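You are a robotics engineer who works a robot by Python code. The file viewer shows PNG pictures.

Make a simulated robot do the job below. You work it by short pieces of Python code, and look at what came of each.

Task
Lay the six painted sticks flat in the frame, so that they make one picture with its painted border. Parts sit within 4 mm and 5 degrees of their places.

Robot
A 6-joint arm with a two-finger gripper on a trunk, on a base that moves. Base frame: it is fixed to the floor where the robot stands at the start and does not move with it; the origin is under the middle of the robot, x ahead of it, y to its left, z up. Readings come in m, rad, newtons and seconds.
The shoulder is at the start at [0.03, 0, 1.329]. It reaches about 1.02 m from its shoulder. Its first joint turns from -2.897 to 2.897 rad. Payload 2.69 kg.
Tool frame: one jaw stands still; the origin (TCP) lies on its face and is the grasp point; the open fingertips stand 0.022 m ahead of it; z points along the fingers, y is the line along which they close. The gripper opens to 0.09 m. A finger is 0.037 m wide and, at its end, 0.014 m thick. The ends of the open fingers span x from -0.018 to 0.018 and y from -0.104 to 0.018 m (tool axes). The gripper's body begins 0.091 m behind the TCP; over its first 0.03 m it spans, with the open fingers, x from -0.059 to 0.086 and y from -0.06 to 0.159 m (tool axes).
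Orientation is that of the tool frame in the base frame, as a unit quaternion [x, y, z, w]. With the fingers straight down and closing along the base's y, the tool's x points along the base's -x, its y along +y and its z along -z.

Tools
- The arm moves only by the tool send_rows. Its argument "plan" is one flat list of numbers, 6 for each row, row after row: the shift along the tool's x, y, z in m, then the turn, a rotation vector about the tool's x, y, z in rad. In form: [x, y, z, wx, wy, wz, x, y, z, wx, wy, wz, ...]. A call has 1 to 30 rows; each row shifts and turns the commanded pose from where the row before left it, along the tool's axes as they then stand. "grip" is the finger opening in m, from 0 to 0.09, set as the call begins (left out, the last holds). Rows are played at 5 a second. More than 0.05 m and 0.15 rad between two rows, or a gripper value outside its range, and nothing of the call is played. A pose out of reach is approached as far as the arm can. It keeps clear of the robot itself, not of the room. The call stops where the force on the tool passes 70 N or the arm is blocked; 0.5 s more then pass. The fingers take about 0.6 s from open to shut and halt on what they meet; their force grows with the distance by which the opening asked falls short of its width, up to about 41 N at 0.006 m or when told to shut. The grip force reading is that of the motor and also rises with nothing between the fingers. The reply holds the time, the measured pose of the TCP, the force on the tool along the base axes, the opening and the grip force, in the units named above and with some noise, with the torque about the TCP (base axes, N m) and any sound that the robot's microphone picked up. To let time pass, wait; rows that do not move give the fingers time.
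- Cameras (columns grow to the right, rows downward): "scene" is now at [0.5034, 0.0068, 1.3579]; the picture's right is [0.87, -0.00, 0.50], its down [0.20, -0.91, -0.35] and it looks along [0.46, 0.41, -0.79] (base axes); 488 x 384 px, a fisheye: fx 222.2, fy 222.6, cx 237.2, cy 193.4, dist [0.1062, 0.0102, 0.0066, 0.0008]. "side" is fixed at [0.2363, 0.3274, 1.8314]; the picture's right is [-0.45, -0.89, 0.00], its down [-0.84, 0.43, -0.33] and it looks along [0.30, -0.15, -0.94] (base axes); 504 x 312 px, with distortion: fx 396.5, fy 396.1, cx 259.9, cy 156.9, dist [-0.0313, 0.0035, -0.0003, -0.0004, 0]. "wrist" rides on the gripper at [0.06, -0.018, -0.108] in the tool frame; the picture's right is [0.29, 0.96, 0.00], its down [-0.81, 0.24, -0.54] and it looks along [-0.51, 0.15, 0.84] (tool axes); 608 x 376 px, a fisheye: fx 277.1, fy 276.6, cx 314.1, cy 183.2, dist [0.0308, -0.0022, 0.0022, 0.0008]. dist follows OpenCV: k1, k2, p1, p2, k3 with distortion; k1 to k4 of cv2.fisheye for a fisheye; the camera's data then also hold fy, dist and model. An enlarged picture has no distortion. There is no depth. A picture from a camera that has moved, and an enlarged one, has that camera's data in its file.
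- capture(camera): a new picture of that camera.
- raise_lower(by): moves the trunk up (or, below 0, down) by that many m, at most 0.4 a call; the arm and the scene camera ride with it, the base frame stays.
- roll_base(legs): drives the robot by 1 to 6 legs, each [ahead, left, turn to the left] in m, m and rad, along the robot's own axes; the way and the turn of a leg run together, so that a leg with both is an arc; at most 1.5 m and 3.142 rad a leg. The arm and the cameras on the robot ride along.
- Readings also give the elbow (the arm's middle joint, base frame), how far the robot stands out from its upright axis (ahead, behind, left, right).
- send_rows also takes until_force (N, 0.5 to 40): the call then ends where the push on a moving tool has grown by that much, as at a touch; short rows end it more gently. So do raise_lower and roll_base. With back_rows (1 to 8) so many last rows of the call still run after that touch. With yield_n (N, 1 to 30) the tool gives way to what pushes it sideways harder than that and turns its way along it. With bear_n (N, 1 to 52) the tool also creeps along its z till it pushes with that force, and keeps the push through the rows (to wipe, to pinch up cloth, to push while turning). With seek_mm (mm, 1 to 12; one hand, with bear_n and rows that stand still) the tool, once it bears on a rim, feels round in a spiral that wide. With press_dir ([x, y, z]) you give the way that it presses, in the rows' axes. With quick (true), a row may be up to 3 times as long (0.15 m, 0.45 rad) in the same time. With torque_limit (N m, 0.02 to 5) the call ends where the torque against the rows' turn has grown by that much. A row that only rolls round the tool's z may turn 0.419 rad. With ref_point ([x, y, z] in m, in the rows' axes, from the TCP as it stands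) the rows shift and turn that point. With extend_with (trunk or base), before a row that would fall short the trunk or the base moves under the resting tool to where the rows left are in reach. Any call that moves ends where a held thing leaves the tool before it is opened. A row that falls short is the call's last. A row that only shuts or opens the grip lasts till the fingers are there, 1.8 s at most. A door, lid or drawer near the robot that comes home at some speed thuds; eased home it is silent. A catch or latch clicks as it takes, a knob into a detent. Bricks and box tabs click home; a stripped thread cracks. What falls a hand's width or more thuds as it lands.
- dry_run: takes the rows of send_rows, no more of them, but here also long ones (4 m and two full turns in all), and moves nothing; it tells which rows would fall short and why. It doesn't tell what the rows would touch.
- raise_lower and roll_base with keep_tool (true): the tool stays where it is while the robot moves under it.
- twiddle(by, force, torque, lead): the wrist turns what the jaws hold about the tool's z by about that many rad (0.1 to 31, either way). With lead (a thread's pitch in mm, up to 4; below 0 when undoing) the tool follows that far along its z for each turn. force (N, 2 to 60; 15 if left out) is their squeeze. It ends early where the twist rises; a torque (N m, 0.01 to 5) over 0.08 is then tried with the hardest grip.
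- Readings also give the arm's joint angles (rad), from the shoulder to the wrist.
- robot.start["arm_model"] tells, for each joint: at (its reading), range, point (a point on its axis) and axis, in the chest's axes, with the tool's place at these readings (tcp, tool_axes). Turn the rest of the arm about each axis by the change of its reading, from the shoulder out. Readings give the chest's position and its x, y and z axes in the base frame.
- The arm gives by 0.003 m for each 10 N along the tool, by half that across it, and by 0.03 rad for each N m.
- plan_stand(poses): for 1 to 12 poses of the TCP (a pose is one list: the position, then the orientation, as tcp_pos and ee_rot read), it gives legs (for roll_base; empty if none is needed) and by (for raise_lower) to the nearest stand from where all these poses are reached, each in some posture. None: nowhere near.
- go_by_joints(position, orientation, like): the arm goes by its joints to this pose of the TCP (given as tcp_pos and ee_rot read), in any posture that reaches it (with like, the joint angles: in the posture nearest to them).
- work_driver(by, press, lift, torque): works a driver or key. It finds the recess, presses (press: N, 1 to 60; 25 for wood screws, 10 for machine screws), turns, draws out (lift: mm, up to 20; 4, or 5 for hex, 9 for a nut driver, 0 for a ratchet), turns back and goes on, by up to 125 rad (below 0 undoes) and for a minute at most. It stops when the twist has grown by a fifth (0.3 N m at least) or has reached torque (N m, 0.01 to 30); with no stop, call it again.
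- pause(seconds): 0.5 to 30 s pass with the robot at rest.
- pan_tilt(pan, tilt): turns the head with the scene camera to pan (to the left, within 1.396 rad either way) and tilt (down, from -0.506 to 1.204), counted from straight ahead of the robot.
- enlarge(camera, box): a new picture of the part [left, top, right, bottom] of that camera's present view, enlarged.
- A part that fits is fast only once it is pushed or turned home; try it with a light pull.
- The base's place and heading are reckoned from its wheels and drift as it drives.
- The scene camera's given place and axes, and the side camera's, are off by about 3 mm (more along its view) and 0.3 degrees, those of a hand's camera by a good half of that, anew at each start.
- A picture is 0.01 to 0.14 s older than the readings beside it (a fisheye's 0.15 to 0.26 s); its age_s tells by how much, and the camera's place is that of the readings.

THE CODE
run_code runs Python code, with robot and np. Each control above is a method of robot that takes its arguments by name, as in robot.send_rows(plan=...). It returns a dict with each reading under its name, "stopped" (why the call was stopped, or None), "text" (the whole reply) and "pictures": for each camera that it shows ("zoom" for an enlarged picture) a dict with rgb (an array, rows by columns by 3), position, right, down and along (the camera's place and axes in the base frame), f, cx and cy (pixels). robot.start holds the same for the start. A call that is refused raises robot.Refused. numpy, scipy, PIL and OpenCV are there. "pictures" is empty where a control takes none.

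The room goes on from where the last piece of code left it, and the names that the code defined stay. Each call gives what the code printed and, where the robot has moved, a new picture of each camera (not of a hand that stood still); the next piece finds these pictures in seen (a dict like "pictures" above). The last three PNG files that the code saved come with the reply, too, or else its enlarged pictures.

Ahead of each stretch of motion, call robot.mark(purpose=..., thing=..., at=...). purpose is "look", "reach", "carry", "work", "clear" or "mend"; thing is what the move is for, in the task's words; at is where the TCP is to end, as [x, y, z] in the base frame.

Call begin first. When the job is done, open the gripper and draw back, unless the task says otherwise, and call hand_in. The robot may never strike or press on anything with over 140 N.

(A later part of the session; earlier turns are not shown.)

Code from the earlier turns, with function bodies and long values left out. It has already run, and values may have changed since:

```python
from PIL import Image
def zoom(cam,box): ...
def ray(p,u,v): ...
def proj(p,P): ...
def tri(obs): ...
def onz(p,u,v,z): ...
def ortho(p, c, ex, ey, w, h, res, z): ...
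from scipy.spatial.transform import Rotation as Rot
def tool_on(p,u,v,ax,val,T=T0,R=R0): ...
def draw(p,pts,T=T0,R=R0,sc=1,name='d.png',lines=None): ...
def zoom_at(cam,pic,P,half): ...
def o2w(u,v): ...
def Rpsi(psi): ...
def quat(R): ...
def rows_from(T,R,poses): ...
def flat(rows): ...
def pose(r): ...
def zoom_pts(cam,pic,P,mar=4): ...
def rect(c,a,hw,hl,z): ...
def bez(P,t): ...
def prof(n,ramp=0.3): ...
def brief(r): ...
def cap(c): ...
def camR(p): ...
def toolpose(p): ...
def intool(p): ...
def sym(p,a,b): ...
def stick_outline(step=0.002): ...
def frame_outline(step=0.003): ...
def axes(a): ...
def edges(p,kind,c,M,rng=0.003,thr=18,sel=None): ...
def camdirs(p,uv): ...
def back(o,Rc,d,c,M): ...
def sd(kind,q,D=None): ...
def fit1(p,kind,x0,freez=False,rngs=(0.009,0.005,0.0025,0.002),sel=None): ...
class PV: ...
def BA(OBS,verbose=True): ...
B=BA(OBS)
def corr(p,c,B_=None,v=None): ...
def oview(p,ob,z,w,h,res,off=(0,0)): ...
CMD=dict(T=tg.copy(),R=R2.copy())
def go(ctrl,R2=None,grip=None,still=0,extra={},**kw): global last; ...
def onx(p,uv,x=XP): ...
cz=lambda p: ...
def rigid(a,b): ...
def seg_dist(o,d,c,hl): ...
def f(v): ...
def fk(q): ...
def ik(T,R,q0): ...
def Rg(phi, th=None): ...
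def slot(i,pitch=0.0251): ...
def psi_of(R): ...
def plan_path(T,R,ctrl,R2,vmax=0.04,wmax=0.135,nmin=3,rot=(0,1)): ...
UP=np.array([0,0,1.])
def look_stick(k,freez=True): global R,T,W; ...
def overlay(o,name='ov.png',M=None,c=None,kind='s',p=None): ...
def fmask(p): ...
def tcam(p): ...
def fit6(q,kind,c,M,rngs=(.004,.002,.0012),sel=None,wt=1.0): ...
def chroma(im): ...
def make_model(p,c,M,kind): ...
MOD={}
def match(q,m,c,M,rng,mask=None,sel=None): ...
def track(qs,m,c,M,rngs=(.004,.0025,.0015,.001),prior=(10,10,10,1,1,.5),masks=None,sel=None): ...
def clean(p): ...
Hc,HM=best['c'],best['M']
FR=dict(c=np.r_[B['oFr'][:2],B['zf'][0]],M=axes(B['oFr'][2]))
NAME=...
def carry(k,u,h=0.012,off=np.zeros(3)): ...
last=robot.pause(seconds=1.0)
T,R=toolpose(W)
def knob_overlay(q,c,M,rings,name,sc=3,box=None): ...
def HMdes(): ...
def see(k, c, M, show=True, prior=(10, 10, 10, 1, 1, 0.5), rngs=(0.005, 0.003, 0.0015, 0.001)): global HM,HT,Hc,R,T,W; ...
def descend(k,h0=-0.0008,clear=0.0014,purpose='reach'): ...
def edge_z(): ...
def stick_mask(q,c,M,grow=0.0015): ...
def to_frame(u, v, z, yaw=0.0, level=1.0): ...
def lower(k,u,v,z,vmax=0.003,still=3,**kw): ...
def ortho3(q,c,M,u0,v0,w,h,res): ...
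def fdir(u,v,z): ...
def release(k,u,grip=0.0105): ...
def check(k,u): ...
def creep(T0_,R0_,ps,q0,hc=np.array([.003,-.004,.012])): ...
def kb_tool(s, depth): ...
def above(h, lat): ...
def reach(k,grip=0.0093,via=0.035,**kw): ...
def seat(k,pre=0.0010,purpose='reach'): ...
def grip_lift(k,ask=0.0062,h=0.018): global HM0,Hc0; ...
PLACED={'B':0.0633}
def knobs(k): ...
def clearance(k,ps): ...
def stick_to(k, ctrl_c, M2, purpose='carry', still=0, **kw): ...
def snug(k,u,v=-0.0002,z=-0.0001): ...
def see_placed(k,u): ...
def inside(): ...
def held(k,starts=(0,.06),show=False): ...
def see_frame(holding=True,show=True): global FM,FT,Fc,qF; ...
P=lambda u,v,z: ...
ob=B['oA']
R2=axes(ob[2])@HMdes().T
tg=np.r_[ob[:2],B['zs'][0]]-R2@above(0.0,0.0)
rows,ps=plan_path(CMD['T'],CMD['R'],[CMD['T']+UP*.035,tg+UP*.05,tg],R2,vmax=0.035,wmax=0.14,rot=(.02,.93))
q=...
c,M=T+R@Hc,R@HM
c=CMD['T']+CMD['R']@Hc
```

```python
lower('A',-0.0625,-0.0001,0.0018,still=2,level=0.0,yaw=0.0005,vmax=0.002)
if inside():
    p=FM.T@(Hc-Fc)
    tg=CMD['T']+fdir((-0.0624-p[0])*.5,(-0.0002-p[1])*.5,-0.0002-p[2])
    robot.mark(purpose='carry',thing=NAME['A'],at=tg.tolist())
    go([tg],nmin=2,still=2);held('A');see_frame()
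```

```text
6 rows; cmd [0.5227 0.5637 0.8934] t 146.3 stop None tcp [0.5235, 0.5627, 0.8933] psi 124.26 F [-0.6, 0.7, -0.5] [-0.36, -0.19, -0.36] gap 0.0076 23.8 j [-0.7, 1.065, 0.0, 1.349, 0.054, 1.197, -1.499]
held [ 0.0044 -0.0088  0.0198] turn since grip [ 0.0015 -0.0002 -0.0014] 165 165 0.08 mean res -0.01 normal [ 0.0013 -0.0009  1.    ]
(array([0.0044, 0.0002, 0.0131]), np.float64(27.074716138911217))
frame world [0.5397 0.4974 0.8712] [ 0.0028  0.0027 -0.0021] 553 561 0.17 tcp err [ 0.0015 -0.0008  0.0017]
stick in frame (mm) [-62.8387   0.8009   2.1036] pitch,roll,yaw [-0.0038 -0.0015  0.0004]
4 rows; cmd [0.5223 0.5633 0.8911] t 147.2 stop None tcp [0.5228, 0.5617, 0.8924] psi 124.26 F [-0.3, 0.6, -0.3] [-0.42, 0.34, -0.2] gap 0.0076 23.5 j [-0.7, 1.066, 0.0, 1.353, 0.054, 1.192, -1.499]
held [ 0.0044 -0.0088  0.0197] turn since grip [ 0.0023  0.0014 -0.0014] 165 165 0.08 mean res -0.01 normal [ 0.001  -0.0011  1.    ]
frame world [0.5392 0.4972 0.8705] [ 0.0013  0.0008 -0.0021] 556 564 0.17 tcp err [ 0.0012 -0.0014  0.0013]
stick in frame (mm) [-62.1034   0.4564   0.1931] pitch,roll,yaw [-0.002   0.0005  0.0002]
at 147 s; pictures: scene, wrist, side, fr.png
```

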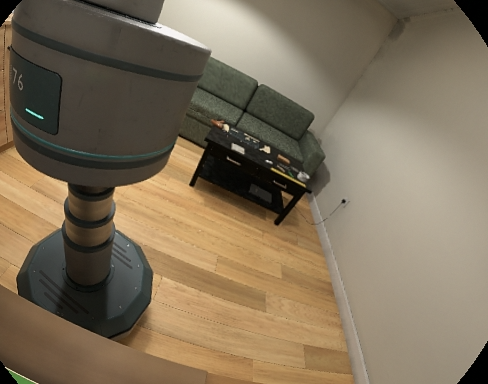

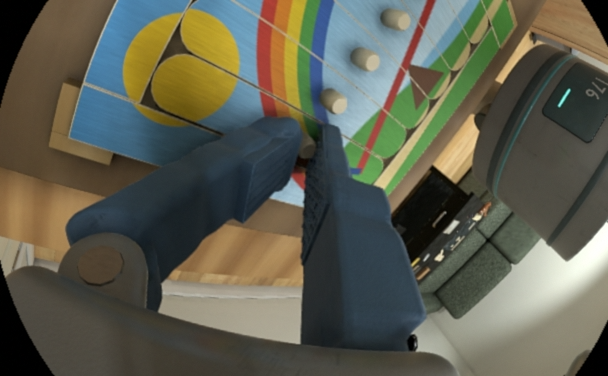

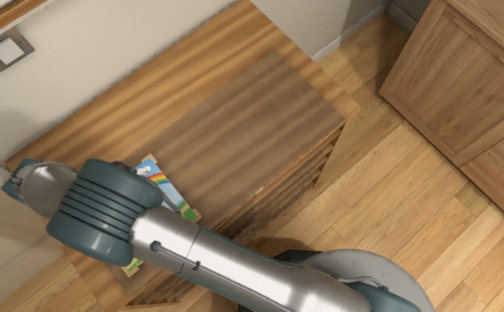

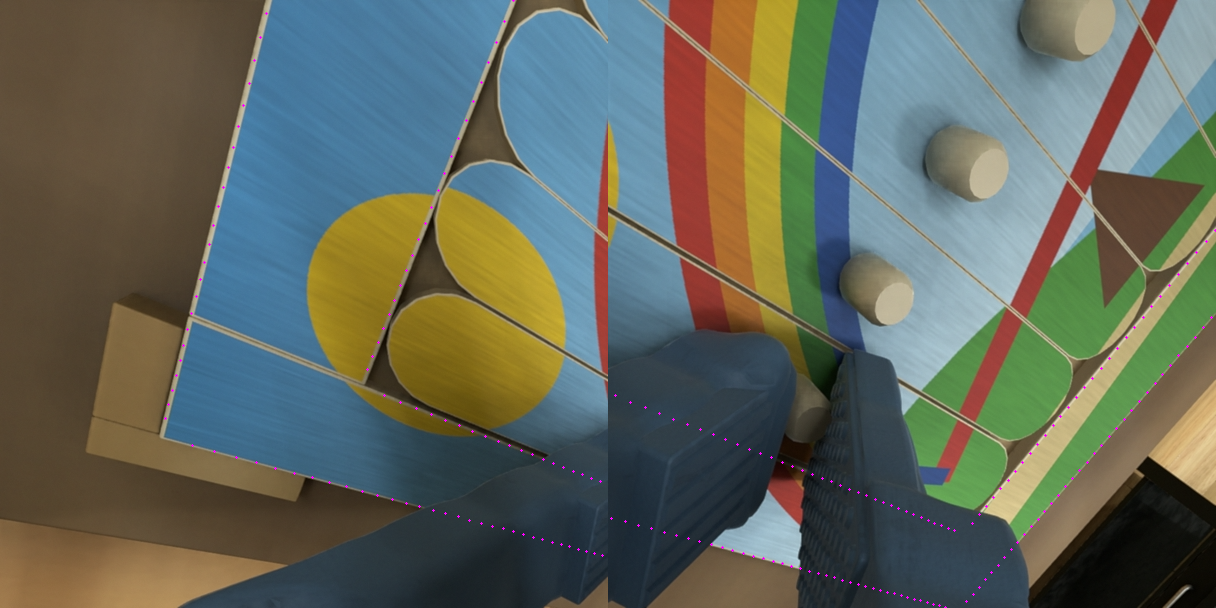

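```python
release('A',-0.0622,grip=0.011)
p=FM.T@(Hc-Fc);PLACED['A']=p[0]
assert abs(p[2])<0.0008
tg=CMD['T']+UP*0.14
robot.mark(purpose='clear',thing='finished picture in the frame',at=tg.tolist())
go([CMD['T']+UP*0.04],vmax=0.02,nmin=2)
go([tg],grip=0.09,vmax=0.025,still=3)
W=cap('wrist');T,R=toolpose(W)
zf=zoom_pts('wrist',W,rect(FR['c'],B['oFr'][2],.11,.11,.87));q=corr(zf,'wrist')
t=track(q,MOD['Fr'],FR['c'],FR['M'],prior=(10,10,10,100,100,.5));print('frame',t['c'],t['n'],t['e'])
for i,k in enumerate('AEDFCB'):
    s=track(q,MOD[k],t['c']+t['M'][:,0]*PLACED[k],t['M'],rngs=(.002,.001,.0008),prior=(10,10,10,1,30,.5))
    print(k,'off its place (mm)',(t['M'].T@(s['c']-t['c'])-[0.025*(i-2.5),0,0])*1000,'deg',np.degrees(Rot.from_matrix(t['M'].T@s['M']).as_rotvec()).round(2),s['n'],s['N'])
Image.fromarray(ortho3(q,t['c'],t['M'],0,0,920,920,0.00025)).save('final.png')
```

```text
5 rows; cmd [0.5256 0.5656 0.9111] t 148.3 stop None tcp [0.5262, 0.5649, 0.9123] psi 124.24 F [1.0, 0.1, -0.2] None gap 0.0104 0.0 j [-0.7, 1.04, 0.0, 1.34, 0.052, 1.23, -1.497]
in tool [ 0.005  -0.0139  0.0378] depth 0.0400 turn vs wanted [ 0.0048  0.0002 -0.0081] 232 233 0.07 world [0.5265 0.5583 0.8723] tcp err [ 0.0022 -0.0005  0.0012]
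frame world [0.5408 0.4975 0.8725] [ 0.0025  0.0022 -0.0014] 599 607 0.17 tcp err [ 0.0022 -0.0005  0.0012]
stick in frame (mm) [-62.4199   0.4415  -0.3298] pitch,roll,yaw [-0.0012 -0.0003  0.0003]
3 rows; cmd [0.5256 0.5656 0.9511] t 149.3 stop None tcp [0.5271, 0.5665, 0.9512] psi 124.26 F [-0.8, -0.2, 0.1] None gap 0.0104 0.1 j [-0.7, 0.974, 0.0, 1.356, 0.052, 1.279, -1.494]
9 rows; cmd [0.5256 0.5656 1.0511] t 151.1 stop None tcp [0.5266, 0.5638, 1.0505] psi 124.07 F [0.0, -0.4, 0.3] [-0.05, -0.11, 0.16] gap 0.09 0.1 j [-0.7, 0.82, 0.0, 1.358, 0.047, 1.426, -1.485]
frame [0.5397 0.4981 0.8721] 748 0.1634405310522956
A off its place (mm) [ 0.0066  0.1545 -1.6903] deg [-0.41 -4.14  0.04] 332 332
E off its place (mm) [ 0.7714  0.3734 -2.4606] deg [ -1.38 -10.     0.07] 321 321
D off its place (mm) [ 1.2699  0.027  -1.9886] deg [-1.62  8.41 -0.01] 286 286
F off its place (mm) [ 1.0861 -0.0832 -1.5338] deg [-0.79  6.64 -0.08] 299 299
C off its place (mm) [ 1.018   0.1349 -1.1474] deg [-0.75  5.53 -0.01] 284 284
B off its place (mm) [ 1.1272  0.4033 -1.45  ] deg [-0.97  3.71 -0.07] 227 227
at 151 s; pictures: scene, wrist, side, fr.png, final.png
```

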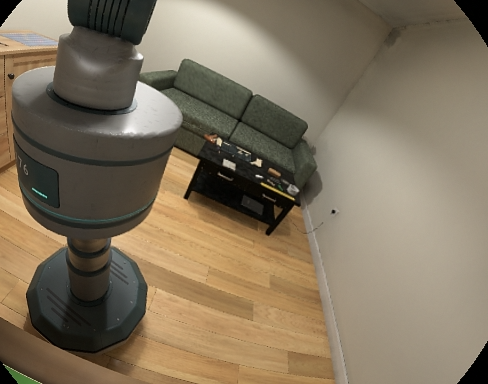

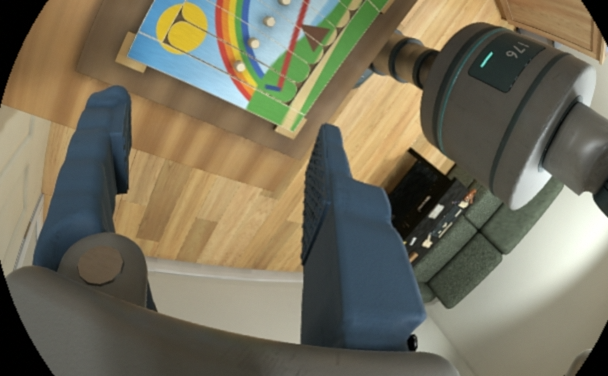

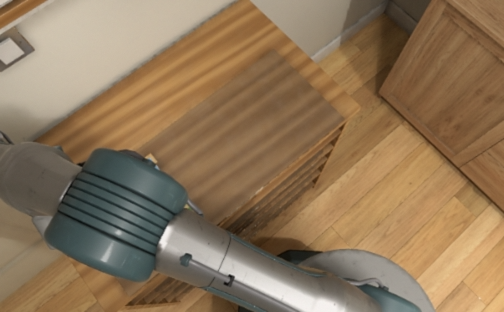

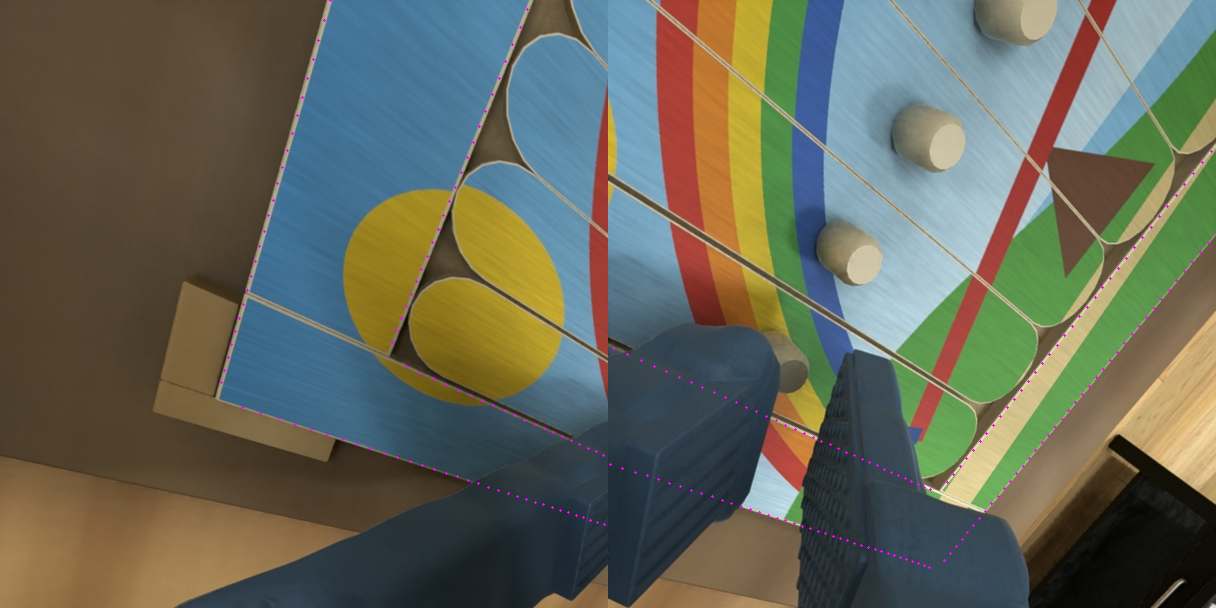

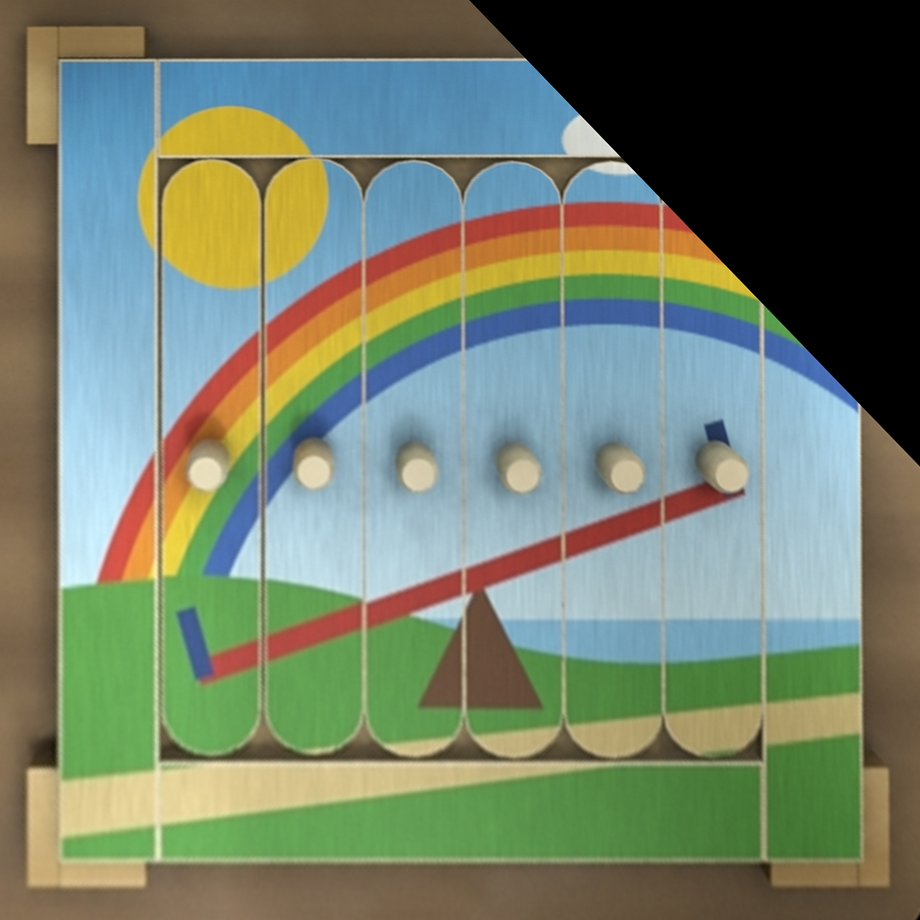

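```python
for i,k in enumerate('AEDFCB'):
    s=track([qF[0],qF[1],qF[3]],MOD[k],Fc+FM[:,0]*PLACED[k],FM,rngs=(.002,.001,.0007),prior=(10,10,10,1,30,.5))
    print(k,'close view: off (mm)',((FM.T@(s['c']-Fc)-[0.025*(i-2.5),0,0])*1000).round(2),'deg',np.degrees(Rot.from_matrix(FM.T@s['M']).as_rotvec()).round(2),s['n'],'%.2f'%s['e'])
for i,k in enumerate('AEDFCB'):
    s=track(q,MOD[k],t['c']+t['M'][:,0]*PLACED[k],t['M'],rngs=(.002,.001,.0008),prior=(10,10,1e5,1e4,1e4,.5))
    print(k,'top view, taken as flat: off (mm)',((t['M'].T@(s['c']-t['c'])-[0.025*(i-2.5),0,0])*1000).round(2),'yaw %.2f'%np.degrees(Rot.from_matrix(t['M'].T@s['M']).as_rotvec()[2]),'%.2f'%s['e'])
```

```text
A close view: off (mm) [ 0.05  0.39 -0.45] deg [-0.08  0.    0.01] 216 0.09
E close view: off (mm) [ 0.88  0.85 -0.37] deg [-0.14 -0.25  0.04] 371 0.07
D close view: off (mm) [ 0.85  0.25 -0.21] deg [-0.15 -0.05  0.15] 326 0.07
F close view: off (mm) [ 0.66  0.22 -0.01] deg [0.07 0.13 0.22] 286 0.05
C close view: off (mm) [ 0.74  0.14 -0.38] deg [-0.21  0.08  0.13] 200 0.05
B close view: off (mm) [ 0.51  0.67 -0.13] deg [-0.2   0.02  0.19] 113 0.05
A top view, taken as flat: off (mm) [ 0.24  0.61 -0.  ] yaw 0.01 0.13
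E top view, taken as flat: off (mm) [ 0.97  1.04 -0.  ] yaw -0.05 0.21
D top view, taken as flat: off (mm) [ 1.18  0.43 -0.  ] yaw 0.31 0.21
F top view, taken as flat: off (mm) [ 0.38  0.16 -0.  ] yaw 0.11 0.14
C top view, taken as flat: off (mm) [ 0.24  0.33 -0.  ] yaw 0.06 0.15
B top view, taken as flat: off (mm) [ 0.44  0.67 -0.  ] yaw -0.18 0.18
at 151 s; pictures: none, as the robot has not moved
```

Request:
hand_in()

```text
Handed in.
```

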